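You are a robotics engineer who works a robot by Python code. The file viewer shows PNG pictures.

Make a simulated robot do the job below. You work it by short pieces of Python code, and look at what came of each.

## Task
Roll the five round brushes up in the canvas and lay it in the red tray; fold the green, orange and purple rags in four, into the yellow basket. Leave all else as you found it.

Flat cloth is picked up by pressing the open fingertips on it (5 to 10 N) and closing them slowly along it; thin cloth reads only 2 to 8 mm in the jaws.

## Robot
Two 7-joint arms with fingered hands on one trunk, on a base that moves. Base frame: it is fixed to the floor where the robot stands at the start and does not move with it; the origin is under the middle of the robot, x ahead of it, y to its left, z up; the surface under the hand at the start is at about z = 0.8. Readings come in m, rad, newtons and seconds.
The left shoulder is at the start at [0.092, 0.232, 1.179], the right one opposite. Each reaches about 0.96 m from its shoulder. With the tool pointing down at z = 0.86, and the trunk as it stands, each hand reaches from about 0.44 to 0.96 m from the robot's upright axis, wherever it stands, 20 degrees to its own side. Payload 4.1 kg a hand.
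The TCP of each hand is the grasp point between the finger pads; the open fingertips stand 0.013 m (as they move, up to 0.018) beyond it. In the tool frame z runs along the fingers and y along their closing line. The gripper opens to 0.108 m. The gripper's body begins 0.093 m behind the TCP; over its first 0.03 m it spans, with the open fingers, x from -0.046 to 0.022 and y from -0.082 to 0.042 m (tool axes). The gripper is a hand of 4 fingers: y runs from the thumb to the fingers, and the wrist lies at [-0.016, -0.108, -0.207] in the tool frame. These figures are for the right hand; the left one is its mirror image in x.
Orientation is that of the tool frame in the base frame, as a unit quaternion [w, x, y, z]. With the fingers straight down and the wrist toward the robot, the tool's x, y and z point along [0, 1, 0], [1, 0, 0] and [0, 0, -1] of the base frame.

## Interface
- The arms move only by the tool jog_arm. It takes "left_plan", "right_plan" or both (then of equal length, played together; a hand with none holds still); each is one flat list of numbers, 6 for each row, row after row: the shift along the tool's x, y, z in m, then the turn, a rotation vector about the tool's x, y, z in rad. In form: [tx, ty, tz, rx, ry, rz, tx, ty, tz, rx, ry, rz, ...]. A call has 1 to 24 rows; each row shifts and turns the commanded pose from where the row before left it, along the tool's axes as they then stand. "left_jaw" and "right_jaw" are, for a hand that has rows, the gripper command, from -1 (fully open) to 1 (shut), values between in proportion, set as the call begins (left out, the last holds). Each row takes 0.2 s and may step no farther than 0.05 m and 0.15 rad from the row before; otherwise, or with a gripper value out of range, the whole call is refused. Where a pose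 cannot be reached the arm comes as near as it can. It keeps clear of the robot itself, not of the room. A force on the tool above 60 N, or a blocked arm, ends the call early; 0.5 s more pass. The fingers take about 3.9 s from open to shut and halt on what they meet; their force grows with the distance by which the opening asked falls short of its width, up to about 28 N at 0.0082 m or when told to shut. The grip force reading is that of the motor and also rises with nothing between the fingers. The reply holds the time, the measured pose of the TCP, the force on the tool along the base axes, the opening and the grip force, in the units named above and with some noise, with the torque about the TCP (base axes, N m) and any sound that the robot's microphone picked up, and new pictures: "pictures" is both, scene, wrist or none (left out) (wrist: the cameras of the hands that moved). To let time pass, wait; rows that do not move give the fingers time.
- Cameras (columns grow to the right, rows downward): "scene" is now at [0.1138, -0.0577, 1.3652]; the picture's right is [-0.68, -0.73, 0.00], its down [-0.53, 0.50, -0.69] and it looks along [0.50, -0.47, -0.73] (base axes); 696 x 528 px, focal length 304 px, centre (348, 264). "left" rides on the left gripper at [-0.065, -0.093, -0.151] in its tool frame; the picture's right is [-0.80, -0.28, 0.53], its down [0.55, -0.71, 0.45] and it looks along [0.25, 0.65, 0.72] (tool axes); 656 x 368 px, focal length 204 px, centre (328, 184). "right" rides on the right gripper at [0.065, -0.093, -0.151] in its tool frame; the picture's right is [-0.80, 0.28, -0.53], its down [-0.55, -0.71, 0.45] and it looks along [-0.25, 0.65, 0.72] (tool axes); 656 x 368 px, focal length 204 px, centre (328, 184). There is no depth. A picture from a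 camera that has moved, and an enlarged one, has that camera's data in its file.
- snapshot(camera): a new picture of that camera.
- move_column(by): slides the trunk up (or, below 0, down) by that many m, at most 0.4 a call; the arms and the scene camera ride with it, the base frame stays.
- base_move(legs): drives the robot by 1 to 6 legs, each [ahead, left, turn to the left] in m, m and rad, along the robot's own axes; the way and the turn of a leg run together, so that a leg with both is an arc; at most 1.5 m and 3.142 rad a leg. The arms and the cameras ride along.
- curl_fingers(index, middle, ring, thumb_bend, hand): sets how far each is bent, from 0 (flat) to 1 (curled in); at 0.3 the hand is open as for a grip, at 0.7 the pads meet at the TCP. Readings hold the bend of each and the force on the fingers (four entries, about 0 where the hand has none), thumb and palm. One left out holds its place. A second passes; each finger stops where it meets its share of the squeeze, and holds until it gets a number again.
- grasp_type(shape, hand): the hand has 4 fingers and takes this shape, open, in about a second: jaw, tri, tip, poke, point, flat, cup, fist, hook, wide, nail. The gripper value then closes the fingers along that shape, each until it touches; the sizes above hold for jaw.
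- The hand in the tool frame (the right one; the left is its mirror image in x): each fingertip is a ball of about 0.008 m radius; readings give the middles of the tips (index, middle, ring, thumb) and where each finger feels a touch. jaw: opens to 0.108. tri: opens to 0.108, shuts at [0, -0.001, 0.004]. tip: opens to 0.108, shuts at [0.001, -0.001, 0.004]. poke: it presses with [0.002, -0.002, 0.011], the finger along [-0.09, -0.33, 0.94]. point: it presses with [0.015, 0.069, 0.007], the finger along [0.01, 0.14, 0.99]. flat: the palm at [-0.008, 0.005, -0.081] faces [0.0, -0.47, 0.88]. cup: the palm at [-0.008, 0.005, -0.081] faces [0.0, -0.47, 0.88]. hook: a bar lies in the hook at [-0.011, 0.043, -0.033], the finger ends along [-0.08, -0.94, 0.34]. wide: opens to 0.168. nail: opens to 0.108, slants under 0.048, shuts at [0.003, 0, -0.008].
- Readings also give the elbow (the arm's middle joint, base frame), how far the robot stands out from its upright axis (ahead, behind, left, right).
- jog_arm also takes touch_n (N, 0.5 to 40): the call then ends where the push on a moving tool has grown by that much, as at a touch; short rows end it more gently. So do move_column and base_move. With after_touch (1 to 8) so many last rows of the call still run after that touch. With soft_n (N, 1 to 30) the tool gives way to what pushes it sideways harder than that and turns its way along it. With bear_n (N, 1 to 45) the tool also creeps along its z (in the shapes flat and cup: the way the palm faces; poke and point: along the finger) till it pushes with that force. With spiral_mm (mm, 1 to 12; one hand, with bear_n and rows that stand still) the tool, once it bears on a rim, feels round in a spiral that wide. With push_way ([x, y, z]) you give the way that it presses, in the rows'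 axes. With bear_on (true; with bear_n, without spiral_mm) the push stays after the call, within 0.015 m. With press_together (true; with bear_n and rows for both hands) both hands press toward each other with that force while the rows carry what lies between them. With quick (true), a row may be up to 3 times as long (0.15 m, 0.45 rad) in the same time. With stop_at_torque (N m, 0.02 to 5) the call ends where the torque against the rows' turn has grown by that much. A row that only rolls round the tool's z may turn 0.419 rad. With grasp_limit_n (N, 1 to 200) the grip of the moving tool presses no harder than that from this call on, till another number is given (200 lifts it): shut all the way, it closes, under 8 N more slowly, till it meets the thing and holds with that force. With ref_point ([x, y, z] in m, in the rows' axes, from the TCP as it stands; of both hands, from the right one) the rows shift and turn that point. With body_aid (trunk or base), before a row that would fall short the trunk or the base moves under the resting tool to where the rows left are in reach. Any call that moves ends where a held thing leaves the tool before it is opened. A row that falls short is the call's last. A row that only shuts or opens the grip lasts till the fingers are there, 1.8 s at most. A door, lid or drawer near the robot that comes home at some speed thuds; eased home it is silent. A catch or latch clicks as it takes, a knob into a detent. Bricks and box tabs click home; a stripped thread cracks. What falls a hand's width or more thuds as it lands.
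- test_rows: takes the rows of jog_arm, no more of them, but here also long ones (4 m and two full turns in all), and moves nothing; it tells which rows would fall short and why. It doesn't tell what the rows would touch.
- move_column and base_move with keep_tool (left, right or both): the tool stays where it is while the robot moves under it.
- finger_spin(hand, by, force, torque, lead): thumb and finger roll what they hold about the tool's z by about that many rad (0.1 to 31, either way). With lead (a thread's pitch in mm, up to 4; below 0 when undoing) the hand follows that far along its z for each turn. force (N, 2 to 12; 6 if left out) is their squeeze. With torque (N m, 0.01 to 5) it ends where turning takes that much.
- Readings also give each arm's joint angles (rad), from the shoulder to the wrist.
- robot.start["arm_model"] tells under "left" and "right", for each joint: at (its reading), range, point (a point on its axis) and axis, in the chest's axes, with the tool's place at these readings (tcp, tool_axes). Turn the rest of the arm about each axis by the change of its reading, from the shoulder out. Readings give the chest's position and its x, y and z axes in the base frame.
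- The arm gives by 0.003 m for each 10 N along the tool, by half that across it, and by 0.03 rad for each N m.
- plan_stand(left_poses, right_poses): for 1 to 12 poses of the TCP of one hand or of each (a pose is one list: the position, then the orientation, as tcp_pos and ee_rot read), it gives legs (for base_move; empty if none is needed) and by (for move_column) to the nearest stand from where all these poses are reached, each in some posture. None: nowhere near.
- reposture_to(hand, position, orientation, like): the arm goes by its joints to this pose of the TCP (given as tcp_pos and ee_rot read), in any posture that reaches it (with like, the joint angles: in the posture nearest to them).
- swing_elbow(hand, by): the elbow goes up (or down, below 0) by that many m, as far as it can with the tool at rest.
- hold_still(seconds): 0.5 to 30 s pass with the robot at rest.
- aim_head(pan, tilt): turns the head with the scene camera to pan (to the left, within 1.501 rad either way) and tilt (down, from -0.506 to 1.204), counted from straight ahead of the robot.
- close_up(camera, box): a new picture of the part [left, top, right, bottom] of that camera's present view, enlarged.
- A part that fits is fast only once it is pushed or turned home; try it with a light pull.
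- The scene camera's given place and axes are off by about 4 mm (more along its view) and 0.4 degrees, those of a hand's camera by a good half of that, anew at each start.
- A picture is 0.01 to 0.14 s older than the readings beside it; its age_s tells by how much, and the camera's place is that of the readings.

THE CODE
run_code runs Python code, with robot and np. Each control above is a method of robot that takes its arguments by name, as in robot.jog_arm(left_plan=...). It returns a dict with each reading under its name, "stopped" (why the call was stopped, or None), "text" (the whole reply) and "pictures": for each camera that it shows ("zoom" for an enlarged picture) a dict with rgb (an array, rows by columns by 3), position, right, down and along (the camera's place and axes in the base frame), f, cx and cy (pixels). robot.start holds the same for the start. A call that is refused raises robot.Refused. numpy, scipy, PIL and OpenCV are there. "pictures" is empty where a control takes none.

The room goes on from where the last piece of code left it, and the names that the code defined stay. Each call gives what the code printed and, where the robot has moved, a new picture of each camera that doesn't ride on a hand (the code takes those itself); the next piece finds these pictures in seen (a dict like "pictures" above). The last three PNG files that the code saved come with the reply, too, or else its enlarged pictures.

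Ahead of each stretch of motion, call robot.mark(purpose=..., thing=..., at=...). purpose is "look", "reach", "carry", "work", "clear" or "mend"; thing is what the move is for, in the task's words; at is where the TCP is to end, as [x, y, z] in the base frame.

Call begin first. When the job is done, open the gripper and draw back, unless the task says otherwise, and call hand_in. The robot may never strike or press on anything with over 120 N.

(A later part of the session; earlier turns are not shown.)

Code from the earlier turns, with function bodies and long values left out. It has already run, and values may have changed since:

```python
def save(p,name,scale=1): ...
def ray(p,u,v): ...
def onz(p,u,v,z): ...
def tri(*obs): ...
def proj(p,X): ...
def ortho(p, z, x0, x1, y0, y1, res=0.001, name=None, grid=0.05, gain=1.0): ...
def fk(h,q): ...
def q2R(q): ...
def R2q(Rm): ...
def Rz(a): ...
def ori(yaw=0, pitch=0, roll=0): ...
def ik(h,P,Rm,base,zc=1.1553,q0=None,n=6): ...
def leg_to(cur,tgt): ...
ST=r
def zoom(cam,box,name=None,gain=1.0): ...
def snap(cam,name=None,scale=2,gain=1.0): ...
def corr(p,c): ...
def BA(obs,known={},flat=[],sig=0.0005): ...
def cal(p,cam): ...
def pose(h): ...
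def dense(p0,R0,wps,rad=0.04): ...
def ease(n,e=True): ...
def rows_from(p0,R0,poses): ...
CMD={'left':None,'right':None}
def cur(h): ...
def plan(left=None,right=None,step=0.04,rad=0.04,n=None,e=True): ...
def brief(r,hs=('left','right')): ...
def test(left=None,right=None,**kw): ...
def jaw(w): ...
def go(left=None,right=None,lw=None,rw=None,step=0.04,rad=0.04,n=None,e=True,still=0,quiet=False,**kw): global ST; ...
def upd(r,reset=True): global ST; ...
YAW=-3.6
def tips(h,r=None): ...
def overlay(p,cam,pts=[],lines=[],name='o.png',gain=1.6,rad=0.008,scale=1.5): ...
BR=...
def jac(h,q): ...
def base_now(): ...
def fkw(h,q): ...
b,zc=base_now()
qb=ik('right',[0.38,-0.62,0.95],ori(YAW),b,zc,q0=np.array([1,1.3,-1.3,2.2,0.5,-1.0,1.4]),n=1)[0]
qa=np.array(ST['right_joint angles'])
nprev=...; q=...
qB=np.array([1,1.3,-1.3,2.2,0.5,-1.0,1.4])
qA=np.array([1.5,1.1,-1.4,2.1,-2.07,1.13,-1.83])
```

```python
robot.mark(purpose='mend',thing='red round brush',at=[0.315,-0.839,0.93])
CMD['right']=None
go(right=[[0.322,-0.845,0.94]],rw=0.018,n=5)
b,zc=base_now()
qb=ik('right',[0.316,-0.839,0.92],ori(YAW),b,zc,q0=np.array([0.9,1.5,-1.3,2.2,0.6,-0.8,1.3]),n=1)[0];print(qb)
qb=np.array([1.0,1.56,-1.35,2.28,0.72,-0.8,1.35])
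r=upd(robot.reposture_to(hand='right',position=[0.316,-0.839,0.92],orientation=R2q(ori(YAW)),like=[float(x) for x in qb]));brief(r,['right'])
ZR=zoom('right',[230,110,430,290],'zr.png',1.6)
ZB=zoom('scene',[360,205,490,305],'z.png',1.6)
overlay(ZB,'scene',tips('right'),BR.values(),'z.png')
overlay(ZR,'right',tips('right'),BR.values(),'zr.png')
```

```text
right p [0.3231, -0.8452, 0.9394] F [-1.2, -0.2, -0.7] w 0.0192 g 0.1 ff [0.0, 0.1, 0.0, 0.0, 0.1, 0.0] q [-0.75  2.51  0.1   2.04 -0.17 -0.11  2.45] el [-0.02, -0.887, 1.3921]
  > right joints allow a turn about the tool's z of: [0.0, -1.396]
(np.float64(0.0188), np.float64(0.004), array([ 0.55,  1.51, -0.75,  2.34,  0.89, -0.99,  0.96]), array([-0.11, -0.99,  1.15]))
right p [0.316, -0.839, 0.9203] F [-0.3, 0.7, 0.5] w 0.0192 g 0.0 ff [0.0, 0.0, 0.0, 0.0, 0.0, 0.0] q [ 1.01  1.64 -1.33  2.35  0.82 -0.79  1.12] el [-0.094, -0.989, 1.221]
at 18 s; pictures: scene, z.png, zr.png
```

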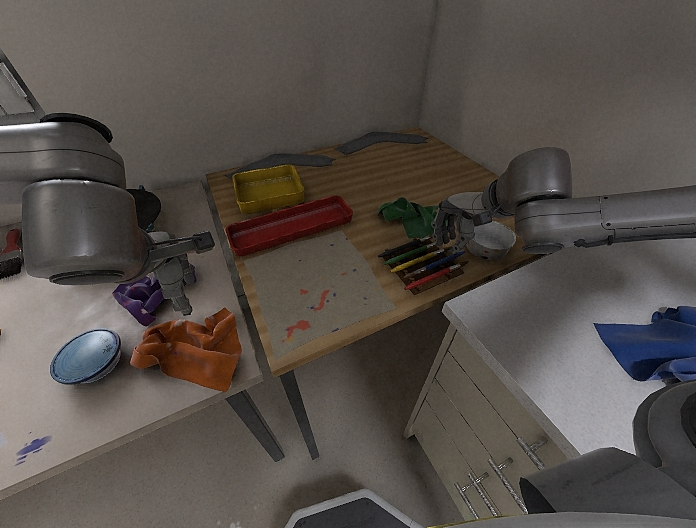

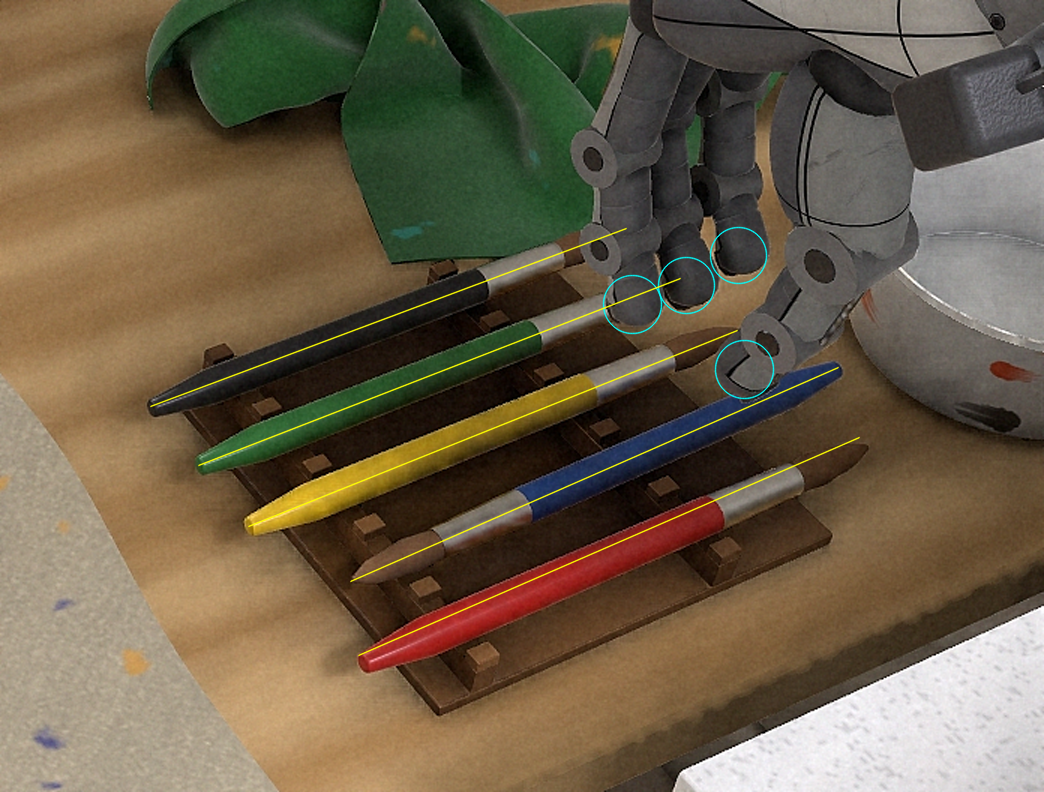

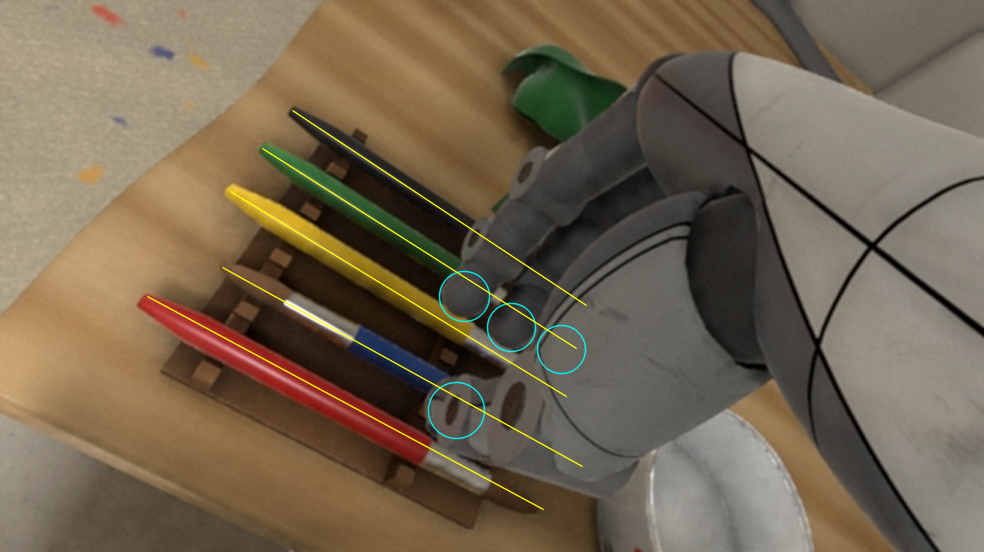

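```python
def short(): return 'out of reach' in ST['text'] or ST['stopped']
robot.mark(purpose='reach',thing='red round brush',at=[0.317,-0.839,0.8265])
go(right=[[0.317,-0.839,0.8265]],n=6)
print(tips('right'))
if not short():
    go(right=[[0.317,-0.839,0.8265]],rw=0,n=1,grasp_limit_n=10)
    print(tips('right'))
ZB=zoom('scene',[360,205,490,305],'z.png',1.6)
```

```text
right p [0.3169, -0.8399, 0.8287] F [-1.0, 0.5, 5.9] w 0.0192 g 0.1 ff [0.0, 5.1, 0.0, 0.0, 0.0, 0.0] q [ 0.8   1.51 -1.34  2.23  0.52 -0.73  1.23] el [-0.078, -0.992, 1.162]
  > right joints allow a turn about the tool's z of: [1.92, -0.524]
[[ 0.334  -0.8319  0.8252]
 [ 0.3309 -0.8511  0.8255]
 [ 0.3323 -0.8681  0.8289]
 [ 0.2987 -0.8396  0.8259]]
right p [0.3175, -0.84, 0.8288] F [1.4, 0.1, 6.3] w 0.0083 g 4.9 ff [1.6, 5.2, 1.4, 0.1, 3.9, 0.0] q [ 0.8   1.51 -1.34  2.23  0.52 -0.72  1.23] el [-0.078, -0.992, 1.162]
  > right joints allow a turn about the tool's z of: [1.92, -0.524]
[[ 0.3278 -0.8325  0.8251]
 [ 0.3275 -0.8508  0.8251]
 [ 0.3248 -0.8673  0.8297]
 [ 0.3047 -0.8393  0.8259]]
at 21 s; pictures: scene, z.png
```

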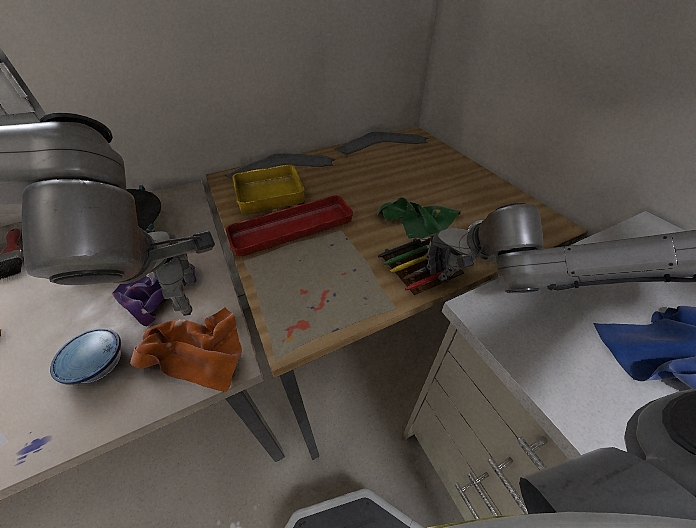

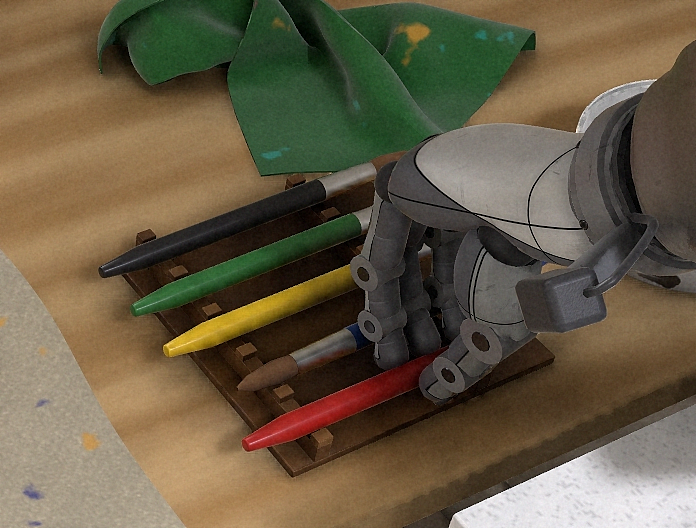

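```python
ES=Rz(np.radians(YAW))@np.array([1,0,0.]);EL=Rz(np.radians(YAW))@np.array([0,1,0.])
C0=np.array([0.308,-0.568,0])
def cv(s,l,z): return C0+ES*s+EL*l+np.array([0,0,z])
robot.mark(purpose='carry',thing='red round brush',at=list(cv(0.072,0,0.818)))
go(right=[[0.317,-0.839,0.875],cv(0.072,0,0.875),cv(0.072,0,0.822)],rad=0.025)
ZR=zoom('right',[200,110,430,310],'zr.png',1.6)
ZB=zoom('scene',[250,205,490,375],'z.png',1.6)
print(tips('right'))
```

```text
right p [0.3272, -0.7976, 0.8744] F [0.1, -0.8, -0.8] w 0.0 g 4.5 ff [0.0, 0.0, 0.1, 0.0, 0.0, 0.0] q [ 0.94  1.5  -1.35  2.34  0.62 -0.88  1.26] el [-0.057, -0.99, 1.177]
STOPPED: stopped in row 3 (right hand): the held thing left the tool; the commanded pose is now the measured one
  > right joints allow a turn about the tool's z of: [1.745, -0.698]
  > stopped in row 3 (right hand): the held thing left the tool; the commanded pose is now the measured one
[[ 0.3338 -0.7895  0.8694]
 [ 0.3316 -0.8086  0.8695]
 [ 0.33   -0.8247  0.8743]
 [ 0.3197 -0.7962  0.8705]]
at 22 s; pictures: scene, zr.png, z.png
```

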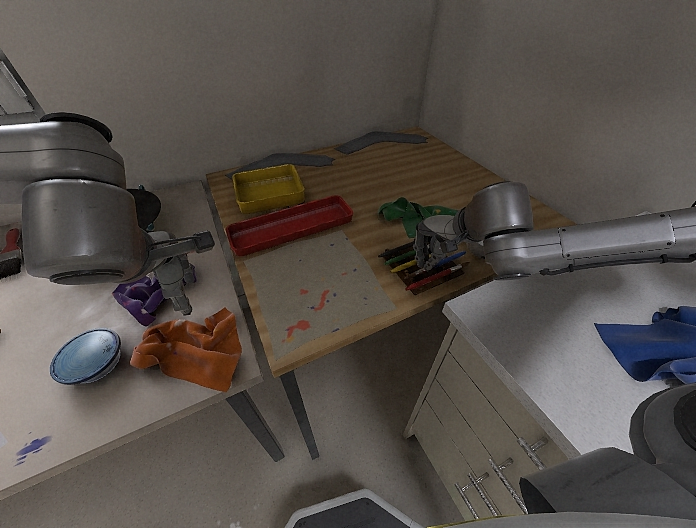

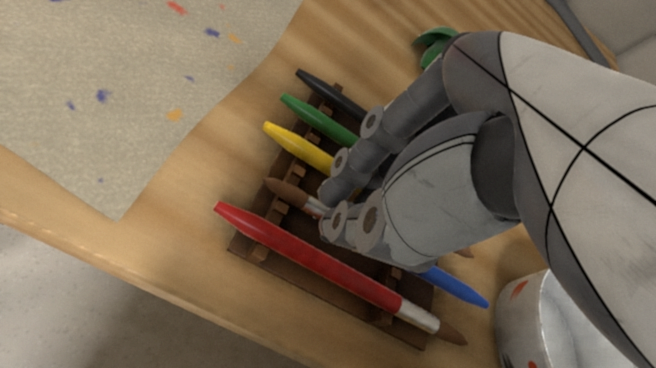

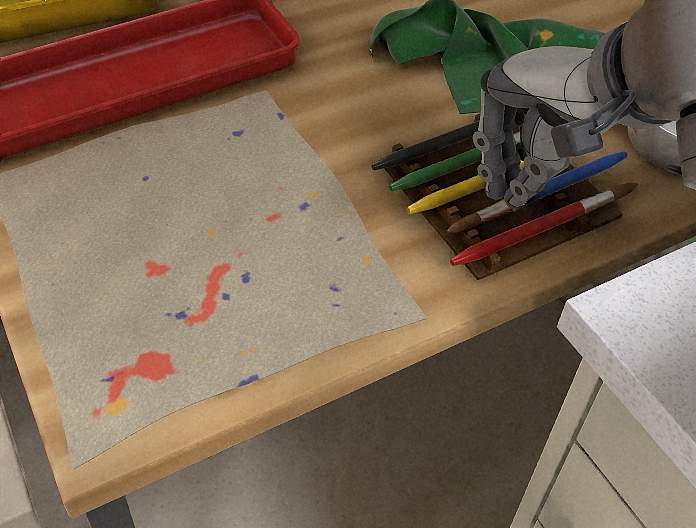

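```python
print(ST['text'])
ZR=zoom('right',[220,140,330,260],'zr.png',1.8)
ZB=zoom('scene',[385,245,470,305],'z.png',1.8)
ZL=snap('left','l.png',gain=1.4)
```

```text
clock: 22.4
left_tcp_pos: [0.4002, -0.3386, 0.9803]
left_ee_rot: [-0.001, 0.731, 0.683, -0.001]
left_contact_force: [0.4, 0.3, -0.9]
left_torque: [-0.11, -0.11, 0.15]
left_grip_width: 0.0496
left_gripper_force: 0.2
left_shape: jaw
left_bend: [0.52, 0.52, 0.51, 0.52]
left_finger forces: [0.0, 0.0, 0.0, 0.1, 0.0, 0.0]
left_fingertips: [[-0.0085, 0.0317, 0.0041], [0.0092, 0.0328, 0.0048], [0.0267, 0.0333, 0.0], [0.0033, -0.0332, 0.003]]
left_joint angles: [1.628, 1.112, -1.396, 2.279, -2.016, 1.506, -1.386]
left_elbow: [0.367, -0.002, 1.275]
right_tcp_pos: [0.3272, -0.7976, 0.8744]
right_ee_rot: [-0.002, 0.729, 0.685, 0.0]
right_contact_force: [0.1, -0.8, -0.8]
right_torque: [0.35, -0.08, -0.14]
right_grip_width: 0.0
right_gripper_force: 4.5
right_shape: jaw
right_bend: [0.7, 0.7, 0.71, 0.7]
right_finger forces: [0.0, 0.0, 0.1, 0.0, 0.0, 0.0]
right_fingertips: [[0.0085, 0.0061, 0.005], [-0.0107, 0.0051, 0.0049], [-0.0269, 0.0045, 0.0], [0.0009, -0.0076, 0.0039]]
right_joint angles: [0.935, 1.497, -1.347, 2.344, 0.616, -0.876, 1.264]
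right_elbow: [-0.057, -0.99, 1.177]
right joints allow a turn about the tool's z of: [1.745, -0.698]
trunk travel left (down, up): [-0.663, 0.277]
robot x, y, heading: [-0.1195, -0.3581, -0.266]
stands out: [0.6, 0.29, 0.54, 0.67]
chest position: [-0.116, -0.359, 1.1561]
chest axes: [[0.965, -0.2623, -0.0043], [0.2623, 0.965, 0.0003], [0.004, -0.0014, 1.0]]
head pan, tilt: [-0.258, 0.801]
stopped in row 3 (right hand): the held thing left the tool; the commanded pose is now the measured one
at 22 s; pictures: zr.png, z.png, l.png
```

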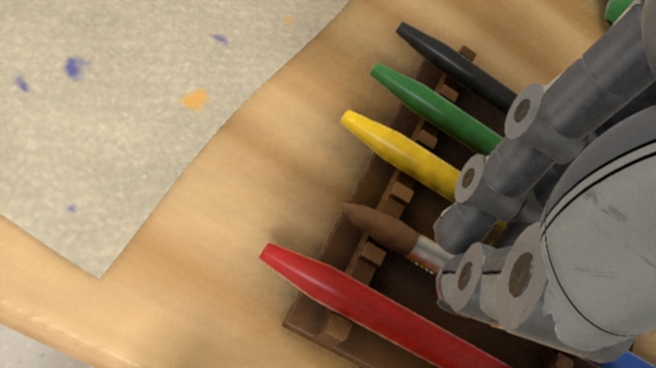

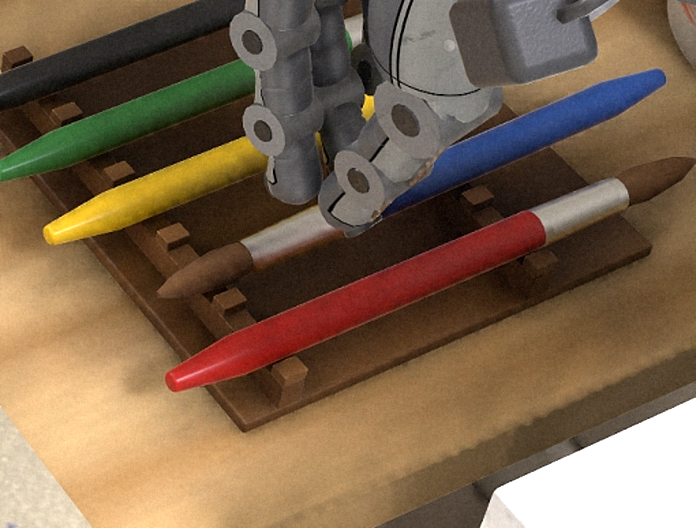

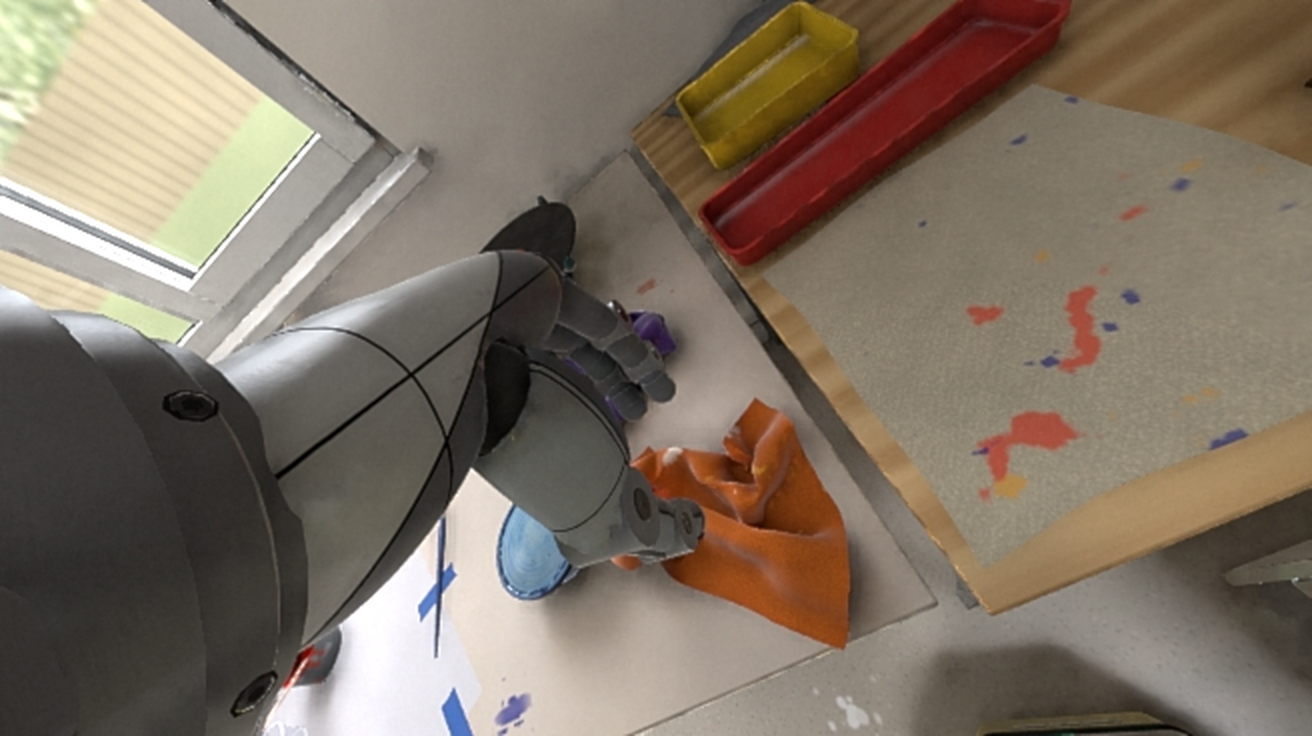

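```python
zr,zb=cal(ZR,'right'),cal(ZB,'scene')
print('red_h',tri((zr,265,253),(zb,171,382)))
print('yel_h',tri((zr,345,118),(zb,47,235)))
print('blue_t',tri((zr,342,207),(zb,156,295)))
print('rack c',tri((zr,283,321),(zb,245,423)))
print('peg1',tri((zr,335,327),(zb,289,366)))
print('peg',tri((zr,372,253),(zb,230,297)),tri((zr,400,193),(zb,173,233)))
ZR2=zoom('right',[220,150,400,330],'zr.png',1.8)
for u,v in [(171,382),(700,160),(156,295),(664,76)]: print(onz(zb,u,v,0.823))
d=np.linalg.norm(onz(zb,400,283,0.823)-zb['position']);print('dia',41*np.cos(np.radians(22))*d/zb['f'],zb['f'])
```

```text
red_h (array([ 0.3202, -0.7457,  0.825 ]), [0.0, 0.0])
yel_h (array([ 0.3826, -0.7483,  0.8244]), [0.0004, 0.0004])
blue_t (array([ 0.3479, -0.7618,  0.8247]), [0.0002, 0.0002])
rack c (array([ 0.3068, -0.7627,  0.8114]), [0.0009, 0.0009])
peg1 (array([ 0.3069, -0.7756,  0.828 ]), [0.0003, 0.0003])
peg (array([ 0.3354, -0.7775,  0.8278]), [0.0003, 0.0003]) (array([ 0.3629, -0.7788,  0.8276]), [0.0002, 0.0002])
[ 0.3213 -0.7469  0.823 ]
[ 0.3105 -0.9386  0.823 ]
[ 0.3492 -0.7629  0.823 ]
[ 0.3428 -0.956   0.823 ]
dia 0.01143019423087394 2491.2
at 22 s; pictures: zr.png
```

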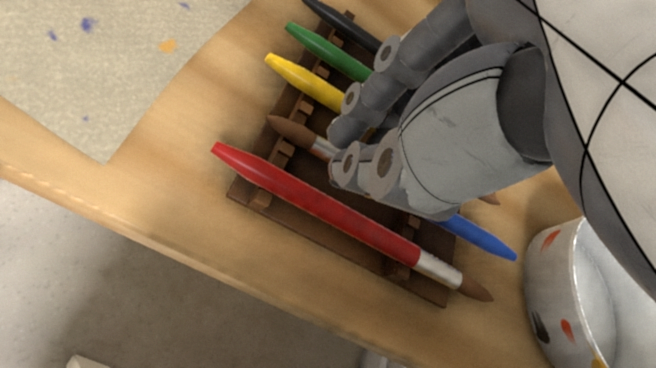

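```python
def touch(r=None):
    r=r or ST
    for l in r['text'].split('\n'):
        if 'touch' in l.split(':')[0]: print('  T',l)
robot.mark(purpose='mend',thing='red round brush',at=[0.3125,-0.835,0.825])
go(right=[([0.312,-0.835,0.855],ori(YAW,8))],rw=0.017,n=5,still=1,quiet=True)
print(tips('right'))
go(right=[[0.312,-0.835,0.825]],n=4,touch_n=6);touch()
print(tips('right'))
ZB=zoom('scene',[385,235,470,305],'z.png',1.8)
ZR=zoom('right',[240,140,380,300],'zr.png',1.8)
```

```text
[[ 0.3283 -0.8269  0.8533]
 [ 0.3273 -0.8452  0.8538]
 [ 0.3264 -0.8629  0.8568]
 [ 0.2954 -0.8338  0.8504]]
right p [0.3119, -0.8349, 0.8251] F [-0.7, 0.0, 0.0] w 0.0181 g 0.1 ff [0.2, 0.3, 0.1, 0.0, 0.0, 0.0] q [ 0.64  1.52 -1.28  2.24  0.18 -0.66  1.44] el [-0.102, -0.993, 1.148]
  > right joints allow a turn about the tool's z of: [1.92, -0.698]
  T right_touch: [[0.0085, 0.0088, 0.0045], [-0.0101, 0.0134, 0.004], -, -]
[[ 0.329  -0.8268  0.8231]
 [ 0.329  -0.8462  0.8237]
 [ 0.3271 -0.8628  0.8266]
 [ 0.2961 -0.8337  0.8202]]
at 26 s; pictures: scene, z.png, zr.png
```

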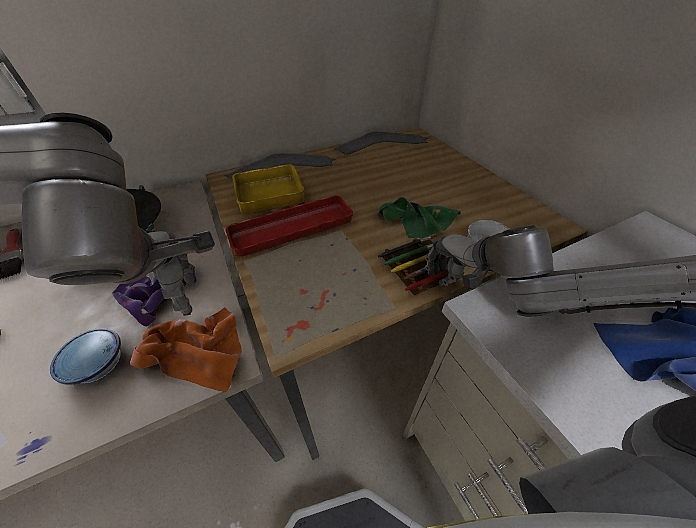

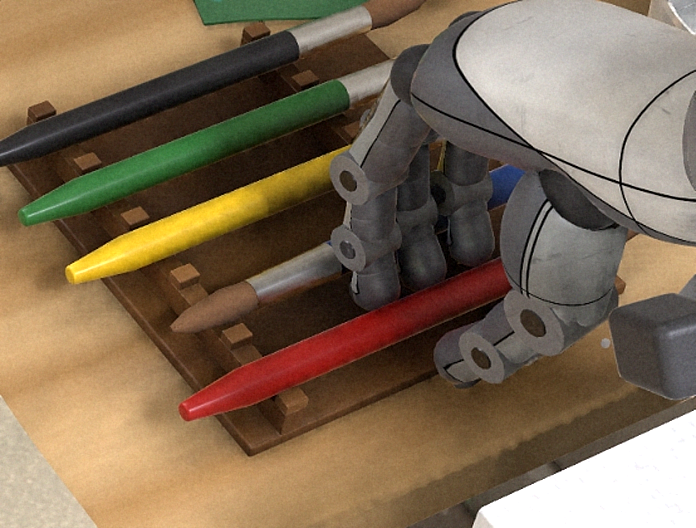

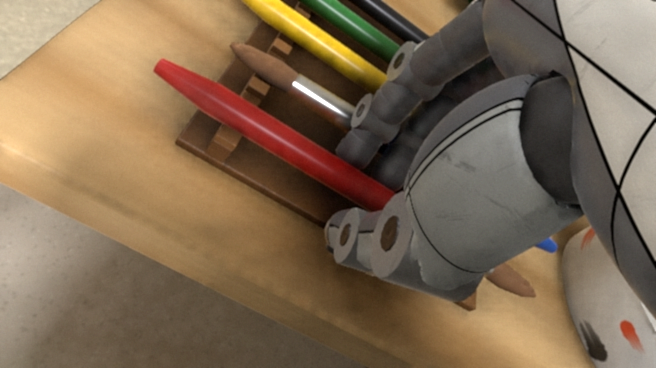

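```python
go(right=[[0.3135,-0.835,0.8240]],rw=0,n=1,grasp_limit_n=10);touch();print(tips('right'))
if ST['right_grip_width']>0.009:
    robot.mark(purpose='carry',thing='red round brush',at=list(cv(0.072,0.005,0.818)))
    go(right=[[0.3135,-0.835,0.875],(cv(0.072,0.005,0.875),ori(YAW)),cv(0.072,0.005,0.824)],rad=0.025);touch()
ZR=zoom('right',[200,110,430,310],'zr.png',1.6)
ZB=zoom('scene',[250,205,490,375],'z.png',1.6)
print(tips('right'))
```

```text
right p [0.3134, -0.835, 0.8245] F [0.3, 0.0, 0.5] w 0.013 g 0.1 ff [1.1, 0.8, 1.0, 0.1, 0.3, 0.0] q [ 0.64  1.52 -1.28  2.23  0.19 -0.66  1.44] el [-0.1, -0.993, 1.147]
  > right joints allow a turn about the tool's z of: [1.92, -0.698]
  T right_touch: [[0.0082, 0.0075, 0.0038], [-0.0085, 0.0297, 0.0024], [-0.0285, 0.0075, 0.0021], -]
[[ 0.3289 -0.8276  0.8218]
 [ 0.3282 -0.846   0.8225]
 [ 0.325  -0.8628  0.8268]
 [ 0.3006 -0.835   0.82  ]]
right p [0.3795, -0.5667, 0.8238] F [-1.1, 1.1, -1.0] w 0.0085 g 9.9 ff [5.8, 1.8, 0.6, 0.0, 8.1, 0.0] q [ 1.03  0.83 -1.45  2.28  0.42 -1.42  1.57] el [0.137, -0.89, 1.048]
  > right joints allow a turn about the tool's z of: [1.396, -1.222]
  T right_touch: [[0.0075, 0.0063, 0.0041], [-0.0099, 0.0075, 0.0032], [-0.0274, 0.0073, 0.0033], [0.0009, -0.0042, 0.0042]]
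[[ 0.3921 -0.5595  0.8195]
 [ 0.3914 -0.5773  0.8193]
 [ 0.3911 -0.5958  0.8235]
 [ 0.3688 -0.5651  0.8207]]
at 29 s; pictures: scene, zr.png, z.png
```

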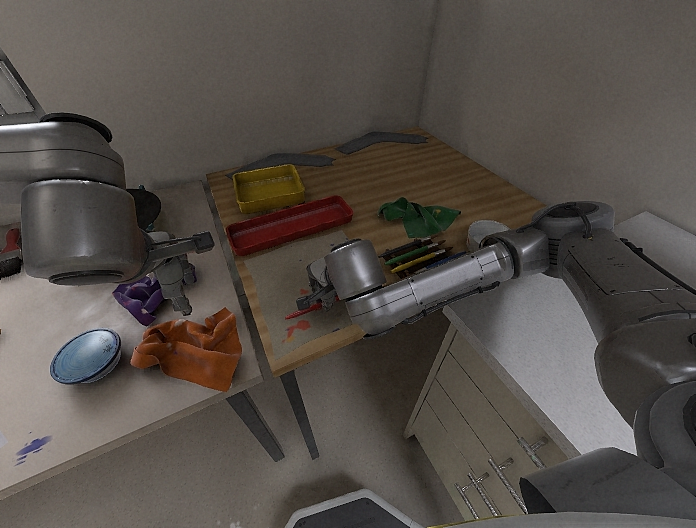

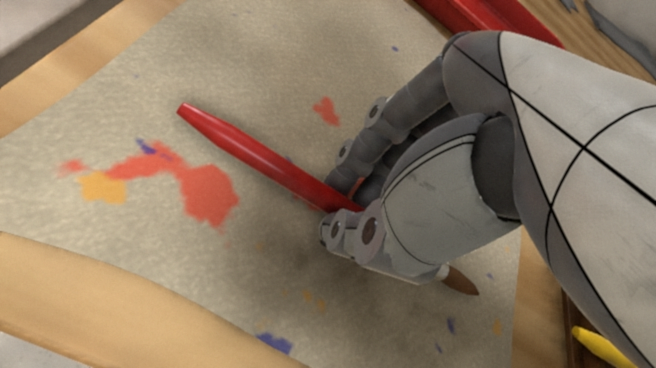

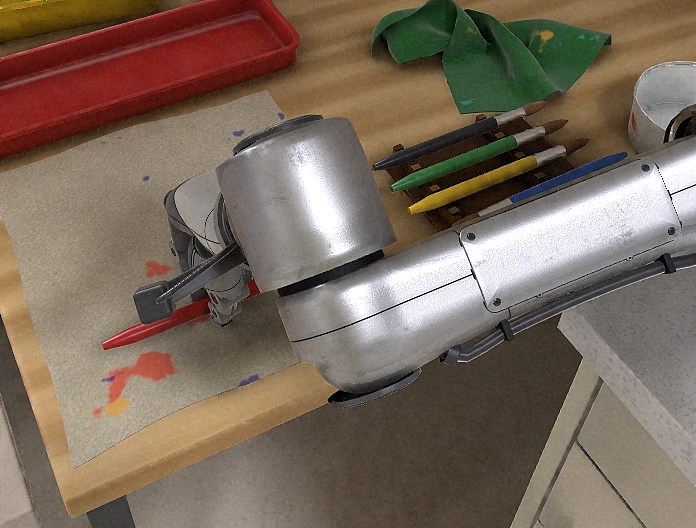

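```python
go(right=[cv(0.072,0.005,0.8175)],n=2);touch()
robot.mark(purpose='clear',thing='red round brush',at=list(cv(0.072,0.005,0.9)))
go(right=[cv(0.072,0.005,0.8175)],rw=0.017,n=1);touch()
ZR=zoom('right',[200,110,430,310],'zr0.png',1.6)
r=upd(robot.move_column(by=0.08));brief(r)
ZR=zoom('right',[200,110,430,310],'zr.png',1.6)
L3=snap('left','l.png',gain=1.3)
```

```text
right p [0.3795, -0.5671, 0.8182] F [-1.2, 0.3, -0.2] w 0.0091 g 9.8 ff [6.1, 1.9, 0.5, 0.0, 8.4, 0.0] q [ 1.02  0.82 -1.45  2.27  0.41 -1.41  1.57] el [0.135, -0.889, 1.044]
  > right joints allow a turn about the tool's z of: [1.396, -1.222]
  T right_touch: [[0.0081, 0.007, 0.005], [-0.0103, 0.007, 0.0039], [-0.0265, 0.0071, 0.0037], [0.0014, -0.0048, 0.0032]]
right p [0.3795, -0.567, 0.8181] F [-1.2, 0.3, 0.0] w 0.017 g 0.0 ff [0.1, 0.0, 0.1, 0.1, 0.1, 0.1] q [ 1.02  0.82 -1.45  2.27  0.41 -1.41  1.57] el [0.135, -0.889, 1.044]
  > right joints allow a turn about the tool's z of: [1.396, -1.222]
left p [0.3993, -0.3379, 1.0597] F [0.3, 0.5, -0.6] w 0.0496 g 0.0 ff [0.0, 0.0, 0.1, 0.1, 0.1, 0.0] q [ 1.63  1.11 -1.4   2.28 -2.02  1.51 -1.38] el [0.367, -0.002, 1.355]
right p [0.3801, -0.5673, 0.897] F [0.7, 1.4, -0.9] w 0.0174 g 0.1 ff [0.0, 0.1, 0.0, 0.0, 0.0, 0.0] q [ 1.02  0.82 -1.45  2.27  0.41 -1.41  1.57] el [0.135, -0.889, 1.124]
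at 33 s; pictures: scene, zr0.png, zr.png, l.png
```

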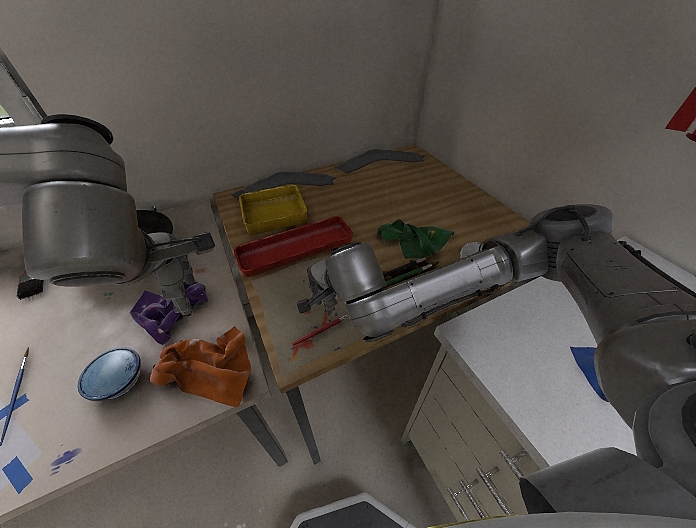

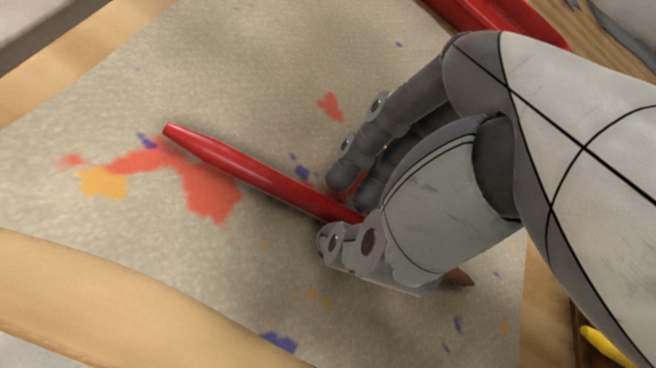

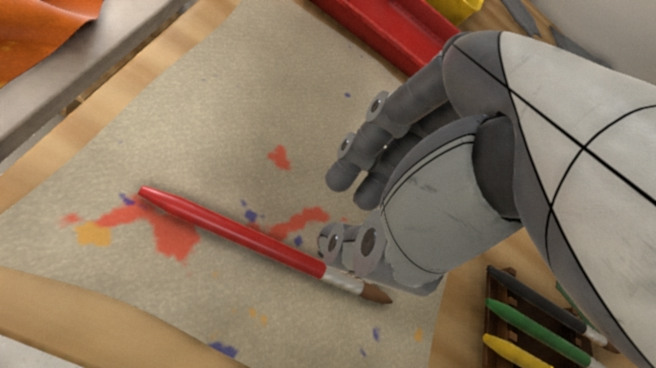

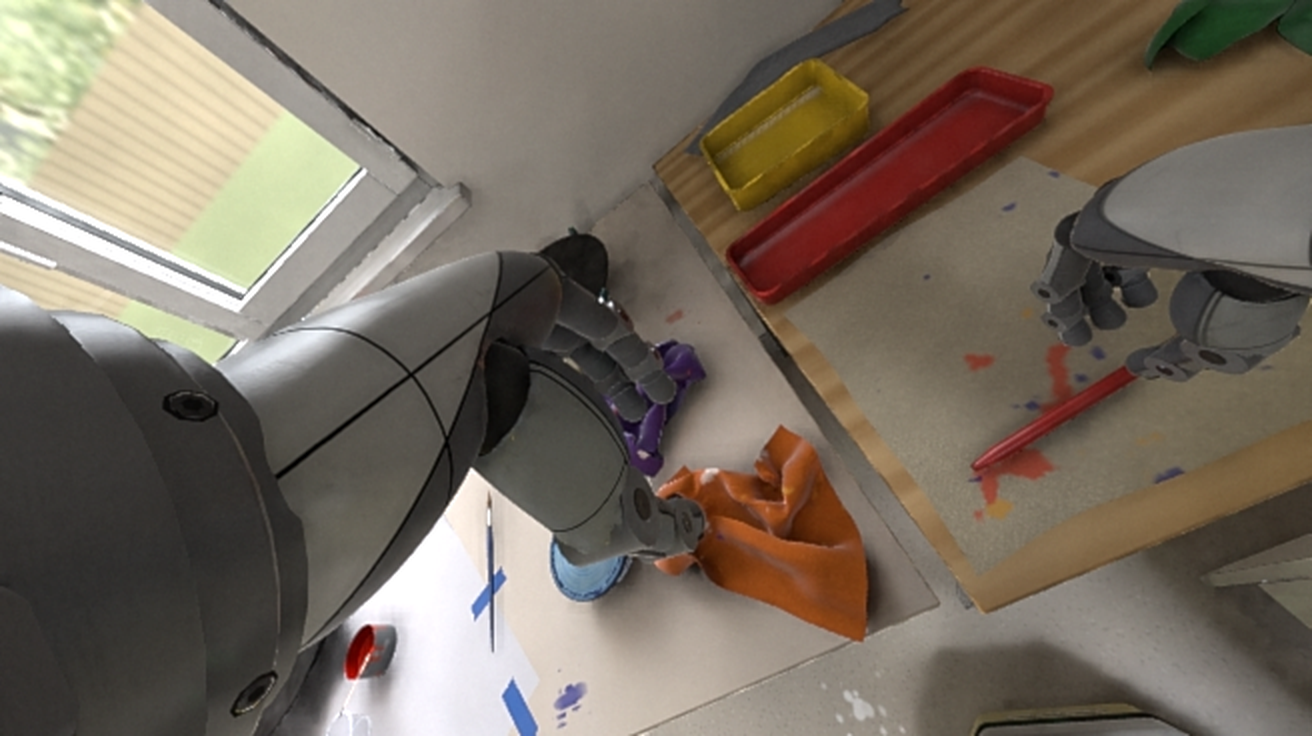

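```python
zr=cal(ZR,'right');l3=cal(L3,'left')
print(tri((zr,141,191),(l3,975/2,466/2)),onz(zr,141,191,0.8105),onz(zr,394,300,0.8105))
def sl(P): d=np.array(P)-C0;return round(float(d@ES),4),round(float(d@EL),4)
print(sl(onz(zr,141,191,0.8105)),sl(onz(zr,394,300,0.8105)))
robot.mark(purpose='reach',thing='blue round brush',at=[0.345,-0.85,0.824])
go(right=[([0.36,-0.74,0.89],None),([0.345,-0.846,0.875],ori(YAW,8)),[0.345,-0.846,0.856]],rw=0.016,rad=0.02)
print(tips('right'))
ZB=zoom('scene',[375,250,460,315],'z.png',1.8)
ZR=zoom('right',[220,130,420,320],'zr.png',1.8)
overlay(ZR,'right',tips('right'),BR.values(),'zr.png',1.8)
```

```text
(array([ 0.3757, -0.4775,  0.8161]), [0.0005, 0.0005]) [ 0.3772 -0.4768  0.8105] [ 0.384  -0.6636  0.8105]
(0.0634, 0.0954) (0.0819, -0.0907)
right p [0.3443, -0.8464, 0.8561] F [-0.2, -0.8, 0.5] w 0.0186 g 0.1 ff [0.0, 0.0, 0.1, 0.1, 0.0, 0.1] q [ 0.63  1.39 -1.3   2.06  0.14 -0.61  1.43] el [-0.075, -0.988, 1.186]
  > right joints allow a turn about the tool's z of: [2.094, -5.76]
[[ 0.3602 -0.8382  0.8549]
 [ 0.3596 -0.8577  0.8546]
 [ 0.3583 -0.8752  0.8586]
 [ 0.3287 -0.8456  0.8508]]
at 35 s; pictures: scene, z.png, zr.png
```

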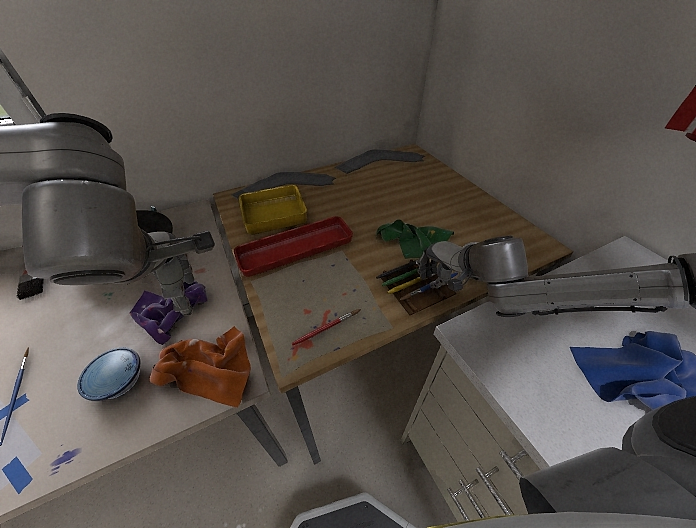

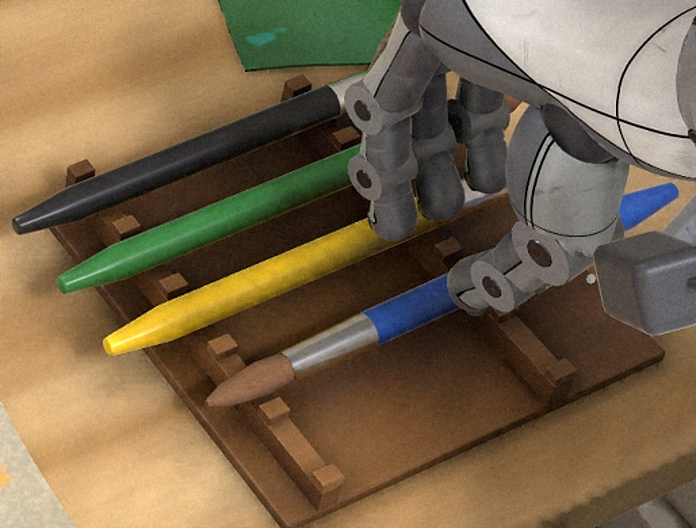

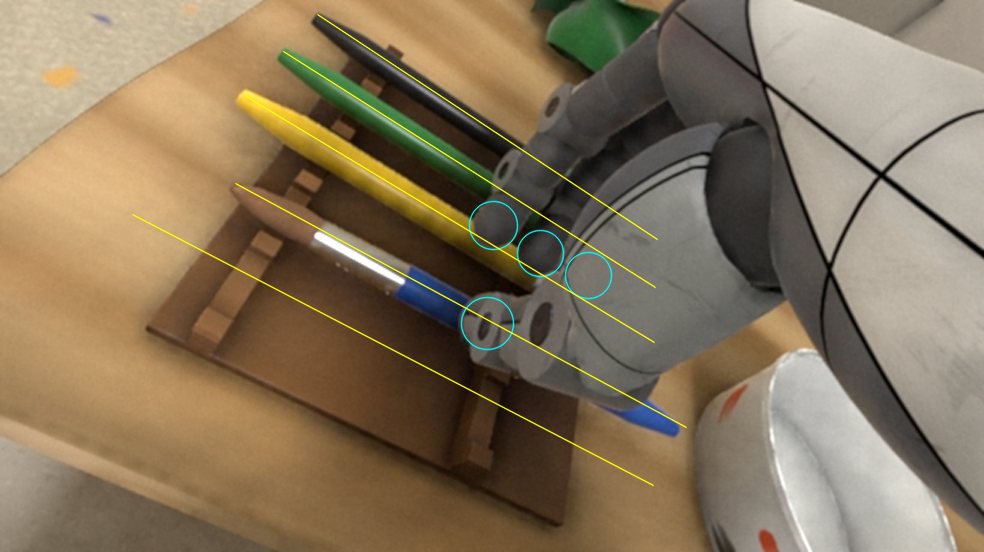

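```python
zb=cal(ZB,'scene');print('peg',onz(zb,448,245,0.828),'blue',onz(zb,207,403,.8245),onz(zb,677,190,.8245),'yel',onz(zb,107,346,.8245),'green',onz(zb,61,284,.8245),'black',onz(zb,17,226,.8245))
def pick_brush(x,y):
    go(right=[[x,y,0.845],[x,y,0.8245]],n=4,touch_n=6,rad=0.005);touch();print(tips('right'))
    if short(): return False
    go(right=[[x+0.0005,y,0.8240]],rw=0,n=1,grasp_limit_n=10);touch()
    return ST['right_grip_width']>0.009
ok=pick_brush(0.345,-0.838);print(ok)
```

```text
peg [ 0.3589 -0.8688  0.828 ] blue [ 0.3481 -0.763   0.8245] [ 0.3412 -0.9545  0.8245] yel [ 0.3824 -0.749   0.8245] green [ 0.411  -0.7508  0.8245] black [ 0.4392 -0.7524  0.8245]
right p [0.3444, -0.8382, 0.8248] F [-0.3, 0.3, -0.6] w 0.0185 g 0.0 ff [0.0, 0.2, 0.0, 0.0, 0.0, 0.0] q [ 0.6   1.33 -1.31  2.    0.06 -0.61  1.47] el [-0.069, -0.983, 1.161]
  > right joints allow a turn about the tool's z of: [2.094, -5.76]
[[ 0.3603 -0.83    0.8236]
 [ 0.3597 -0.8495  0.8233]
 [ 0.3584 -0.867   0.8273]
 [ 0.3288 -0.8374  0.8195]]
right p [0.3448, -0.8379, 0.8245] F [0.4, 0.1, -0.7] w 0.0093 g 9.4 ff [5.0, 3.0, 1.7, 0.0, 9.3, 0.0] q [ 0.6   1.33 -1.31  2.    0.06 -0.61  1.47] el [-0.068, -0.983, 1.161]
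  > right joints allow a turn about the tool's z of: [2.094, -5.76]
  T right_touch: [[0.0087, 0.0058, 0.0026], [-0.0097, 0.0048, 0.0043], [-0.0277, 0.0037, 0.002], [-0.0008, -0.0067, 0.0027]]
True
at 39 s; pictures: scene
```

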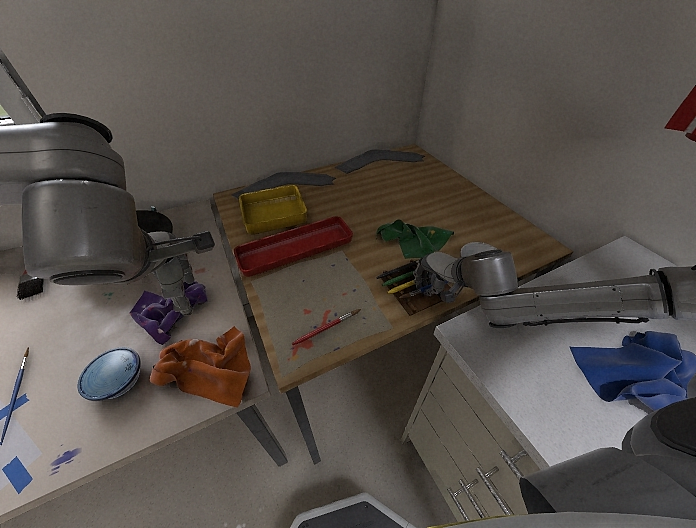

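```python
ZB=zoom('scene',[275,285,385,370],'z.png',1.6)
robot.mark(purpose='carry',thing='blue round brush',at=list(cv(0.094,0.022,0.83)))
go(right=[[0.345,-0.838,0.875],(cv(0.094,0.022,0.875),ori(YAW)),cv(0.094,0.022,0.836)],rad=0.025);touch()
ZR=zoom('right',[200,110,430,310],'zr.png',1.6)
L3=zoom('left',[450,130,656,290],'l.png',gain=1.5)
```

```text
right p [0.4035, -0.5526, 0.8365] F [1.4, 0.5, 0.4] w 0.0085 g 9.6 ff [4.7, 2.2, 1.6, 0.0, 8.6, 0.1] q [ 0.93  0.72 -1.46  2.09  0.31 -1.33  1.53] el [0.136, -0.863, 1.076]
  > right joints allow a turn about the tool's z of: [1.571, -1.222]
  T right_touch: [[0.0088, 0.0056, 0.0045], [-0.0082, 0.0043, 0.0045], [-0.0278, 0.0038, 0.0024], [-0.0005, -0.0064, 0.0031]]
at 42 s; pictures: scene, z.png, zr.png, l.png
```

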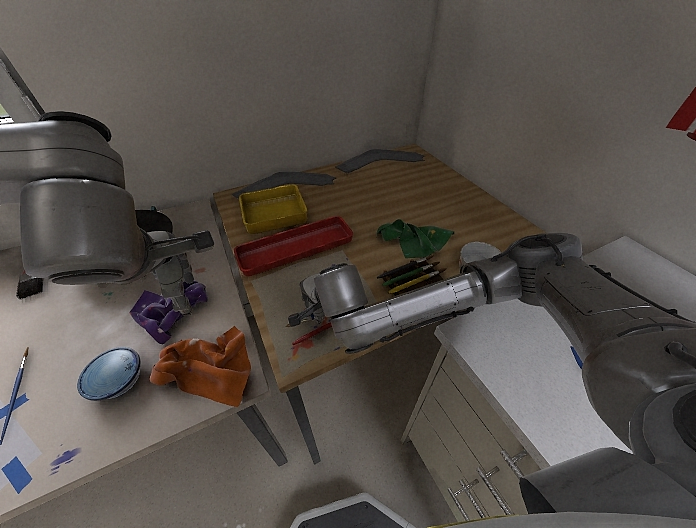

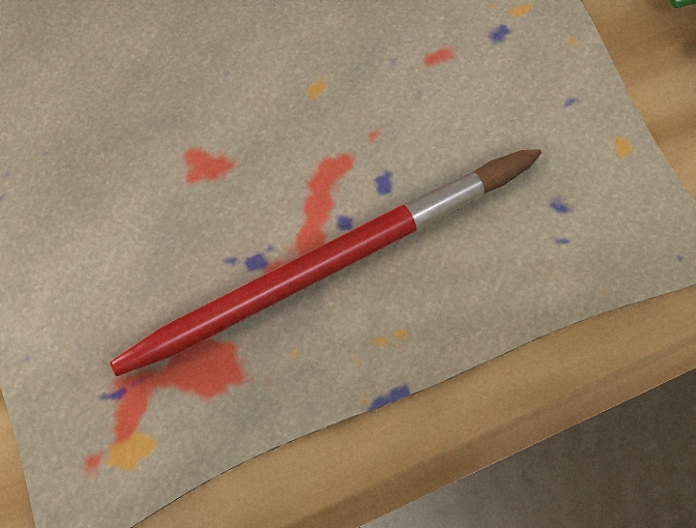

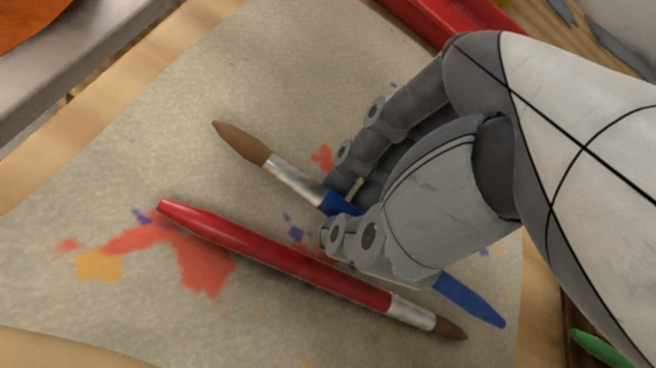

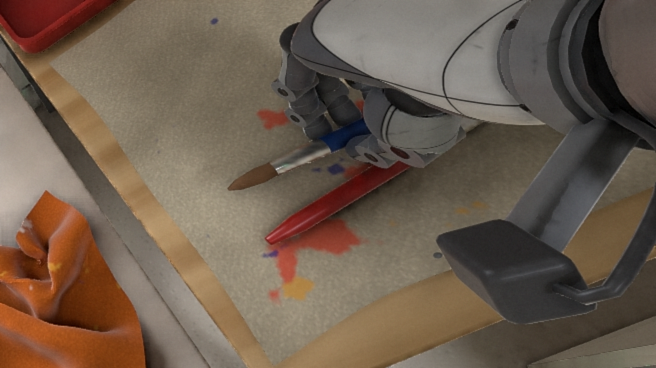

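```python
zr=cal(ZR,'right');l3=cal(L3,'left');zb=cal(ZB,'scene')
a=tri((zr,160,206),(l3,268,240),(zb,115,369));print('red h',a,sl(a[0]))
a=tri((zr,468,337),(zb,541,152));print('red t',a,sl(a[0]))
a=tri((zr,212,122),(l3,228,188));print('blue t',a,sl(a[0]))
for z in [0.825,0.83,0.835]: print(z,sl(onz(zr,504,325,z)))
a=tri((zr,141,217),(l3,270,254),(zb,113,395));print('spot',a,sl(a[0]))
a=tri((zr,296,233),(l3,336,168),(zb,256,262));print('spot',a,sl(a[0]))
for u,v in [(130,527),(220,475),(300,443),(400,402),(500,360),(600,317),(695,285)]: print(sl(onz(zb,u,v,0.806)))
```

```text
red h (array([ 0.3769, -0.4776,  0.8093]), [0.0008, 0.0002, 0.0008]) (0.0631, 0.0945)
red t (array([ 0.3855, -0.6702,  0.8017]), [0.0003, 0.0003]) (0.0837, -0.0971)
blue t (array([ 0.4107, -0.4777,  0.8375]), [0.0007, 0.0007]) (0.0969, 0.0966)
0.825 (0.091, -0.1016)
0.83 (0.0882, -0.0958)
0.835 (0.0855, -0.0901)
spot (array([ 0.3704, -0.4732,  0.8043]), [0.001, 0.0003, 0.0009]) (0.0563, 0.0985)
spot (array([ 0.3955, -0.544 ,  0.8036]), [0.002, 0.001, 0.0009]) (0.0859, 0.0295)
(0.0037, 0.1092)
(0.0078, 0.0738)
(0.0064, 0.0432)
(0.005, 0.0038)
(0.0039, -0.0371)
(0.0032, -0.0797)
(-0.0009, -0.1195)
at 42 s; pictures: none, as the robot has not moved
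```

```python
def release_brush(s,l,yaw,z=0.8285):
    go(right=[(cv(s,l,z),ori(yaw))],n=2,quiet=True);touch()
    robot.mark(purpose='clear',thing='round brush',at=list(cv(s,l,0.87)))
    go(right=[cv(s,l,z)],rw=0.016,n=1,quiet=True)
def over_brush(name,x,y,s,l):
    robot.mark(purpose='reach',thing=name+' round brush',at=[x,y,0.824])
    go(right=[cv(s,l,0.87),([x,y,0.877],ori(YAW,8)),[x,y,0.853]],rad=0.025)
release_brush(0.094,0.022,YAW+2.4)
over_brush('yellow',0.3765,-0.836,0.094,0.022)
print(tips('right'))
ZB=zoom('scene',[275,235,465,375],'z.png',1.6)
ZR=zoom('right',[220,130,420,320],'zr.png',1.8)
overlay(ZR,'right',tips('right'),BR.values(),'zr.png',1.8)
```

```text
T right_touch: [[0.0094, 0.0047, 0.0033], [-0.0096, 0.0039, 0.0035], [-0.0288, 0.0028, 0.0022], [-0.0003, -0.0066, 0.0033]]
right p [0.3762, -0.8356, 0.8529] F [0.3, 0.5, -0.6] w 0.0164 g 0.1 ff [0.0, 0.1, 0.1, 0.0, 0.0, 0.1] q [ 0.71  1.32 -1.32  2.01  0.21 -0.64  1.39] el [-0.045, -0.983, 1.173]
  > right joints allow a turn about the tool's z of: [2.094, -5.934]
[[ 0.3929 -0.8273  0.8508]
 [ 0.3908 -0.8452  0.8512]
 [ 0.3898 -0.8643  0.8548]
 [ 0.3598 -0.8346  0.8467]]
at 48 s; pictures: scene, z.png, zr.png
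```

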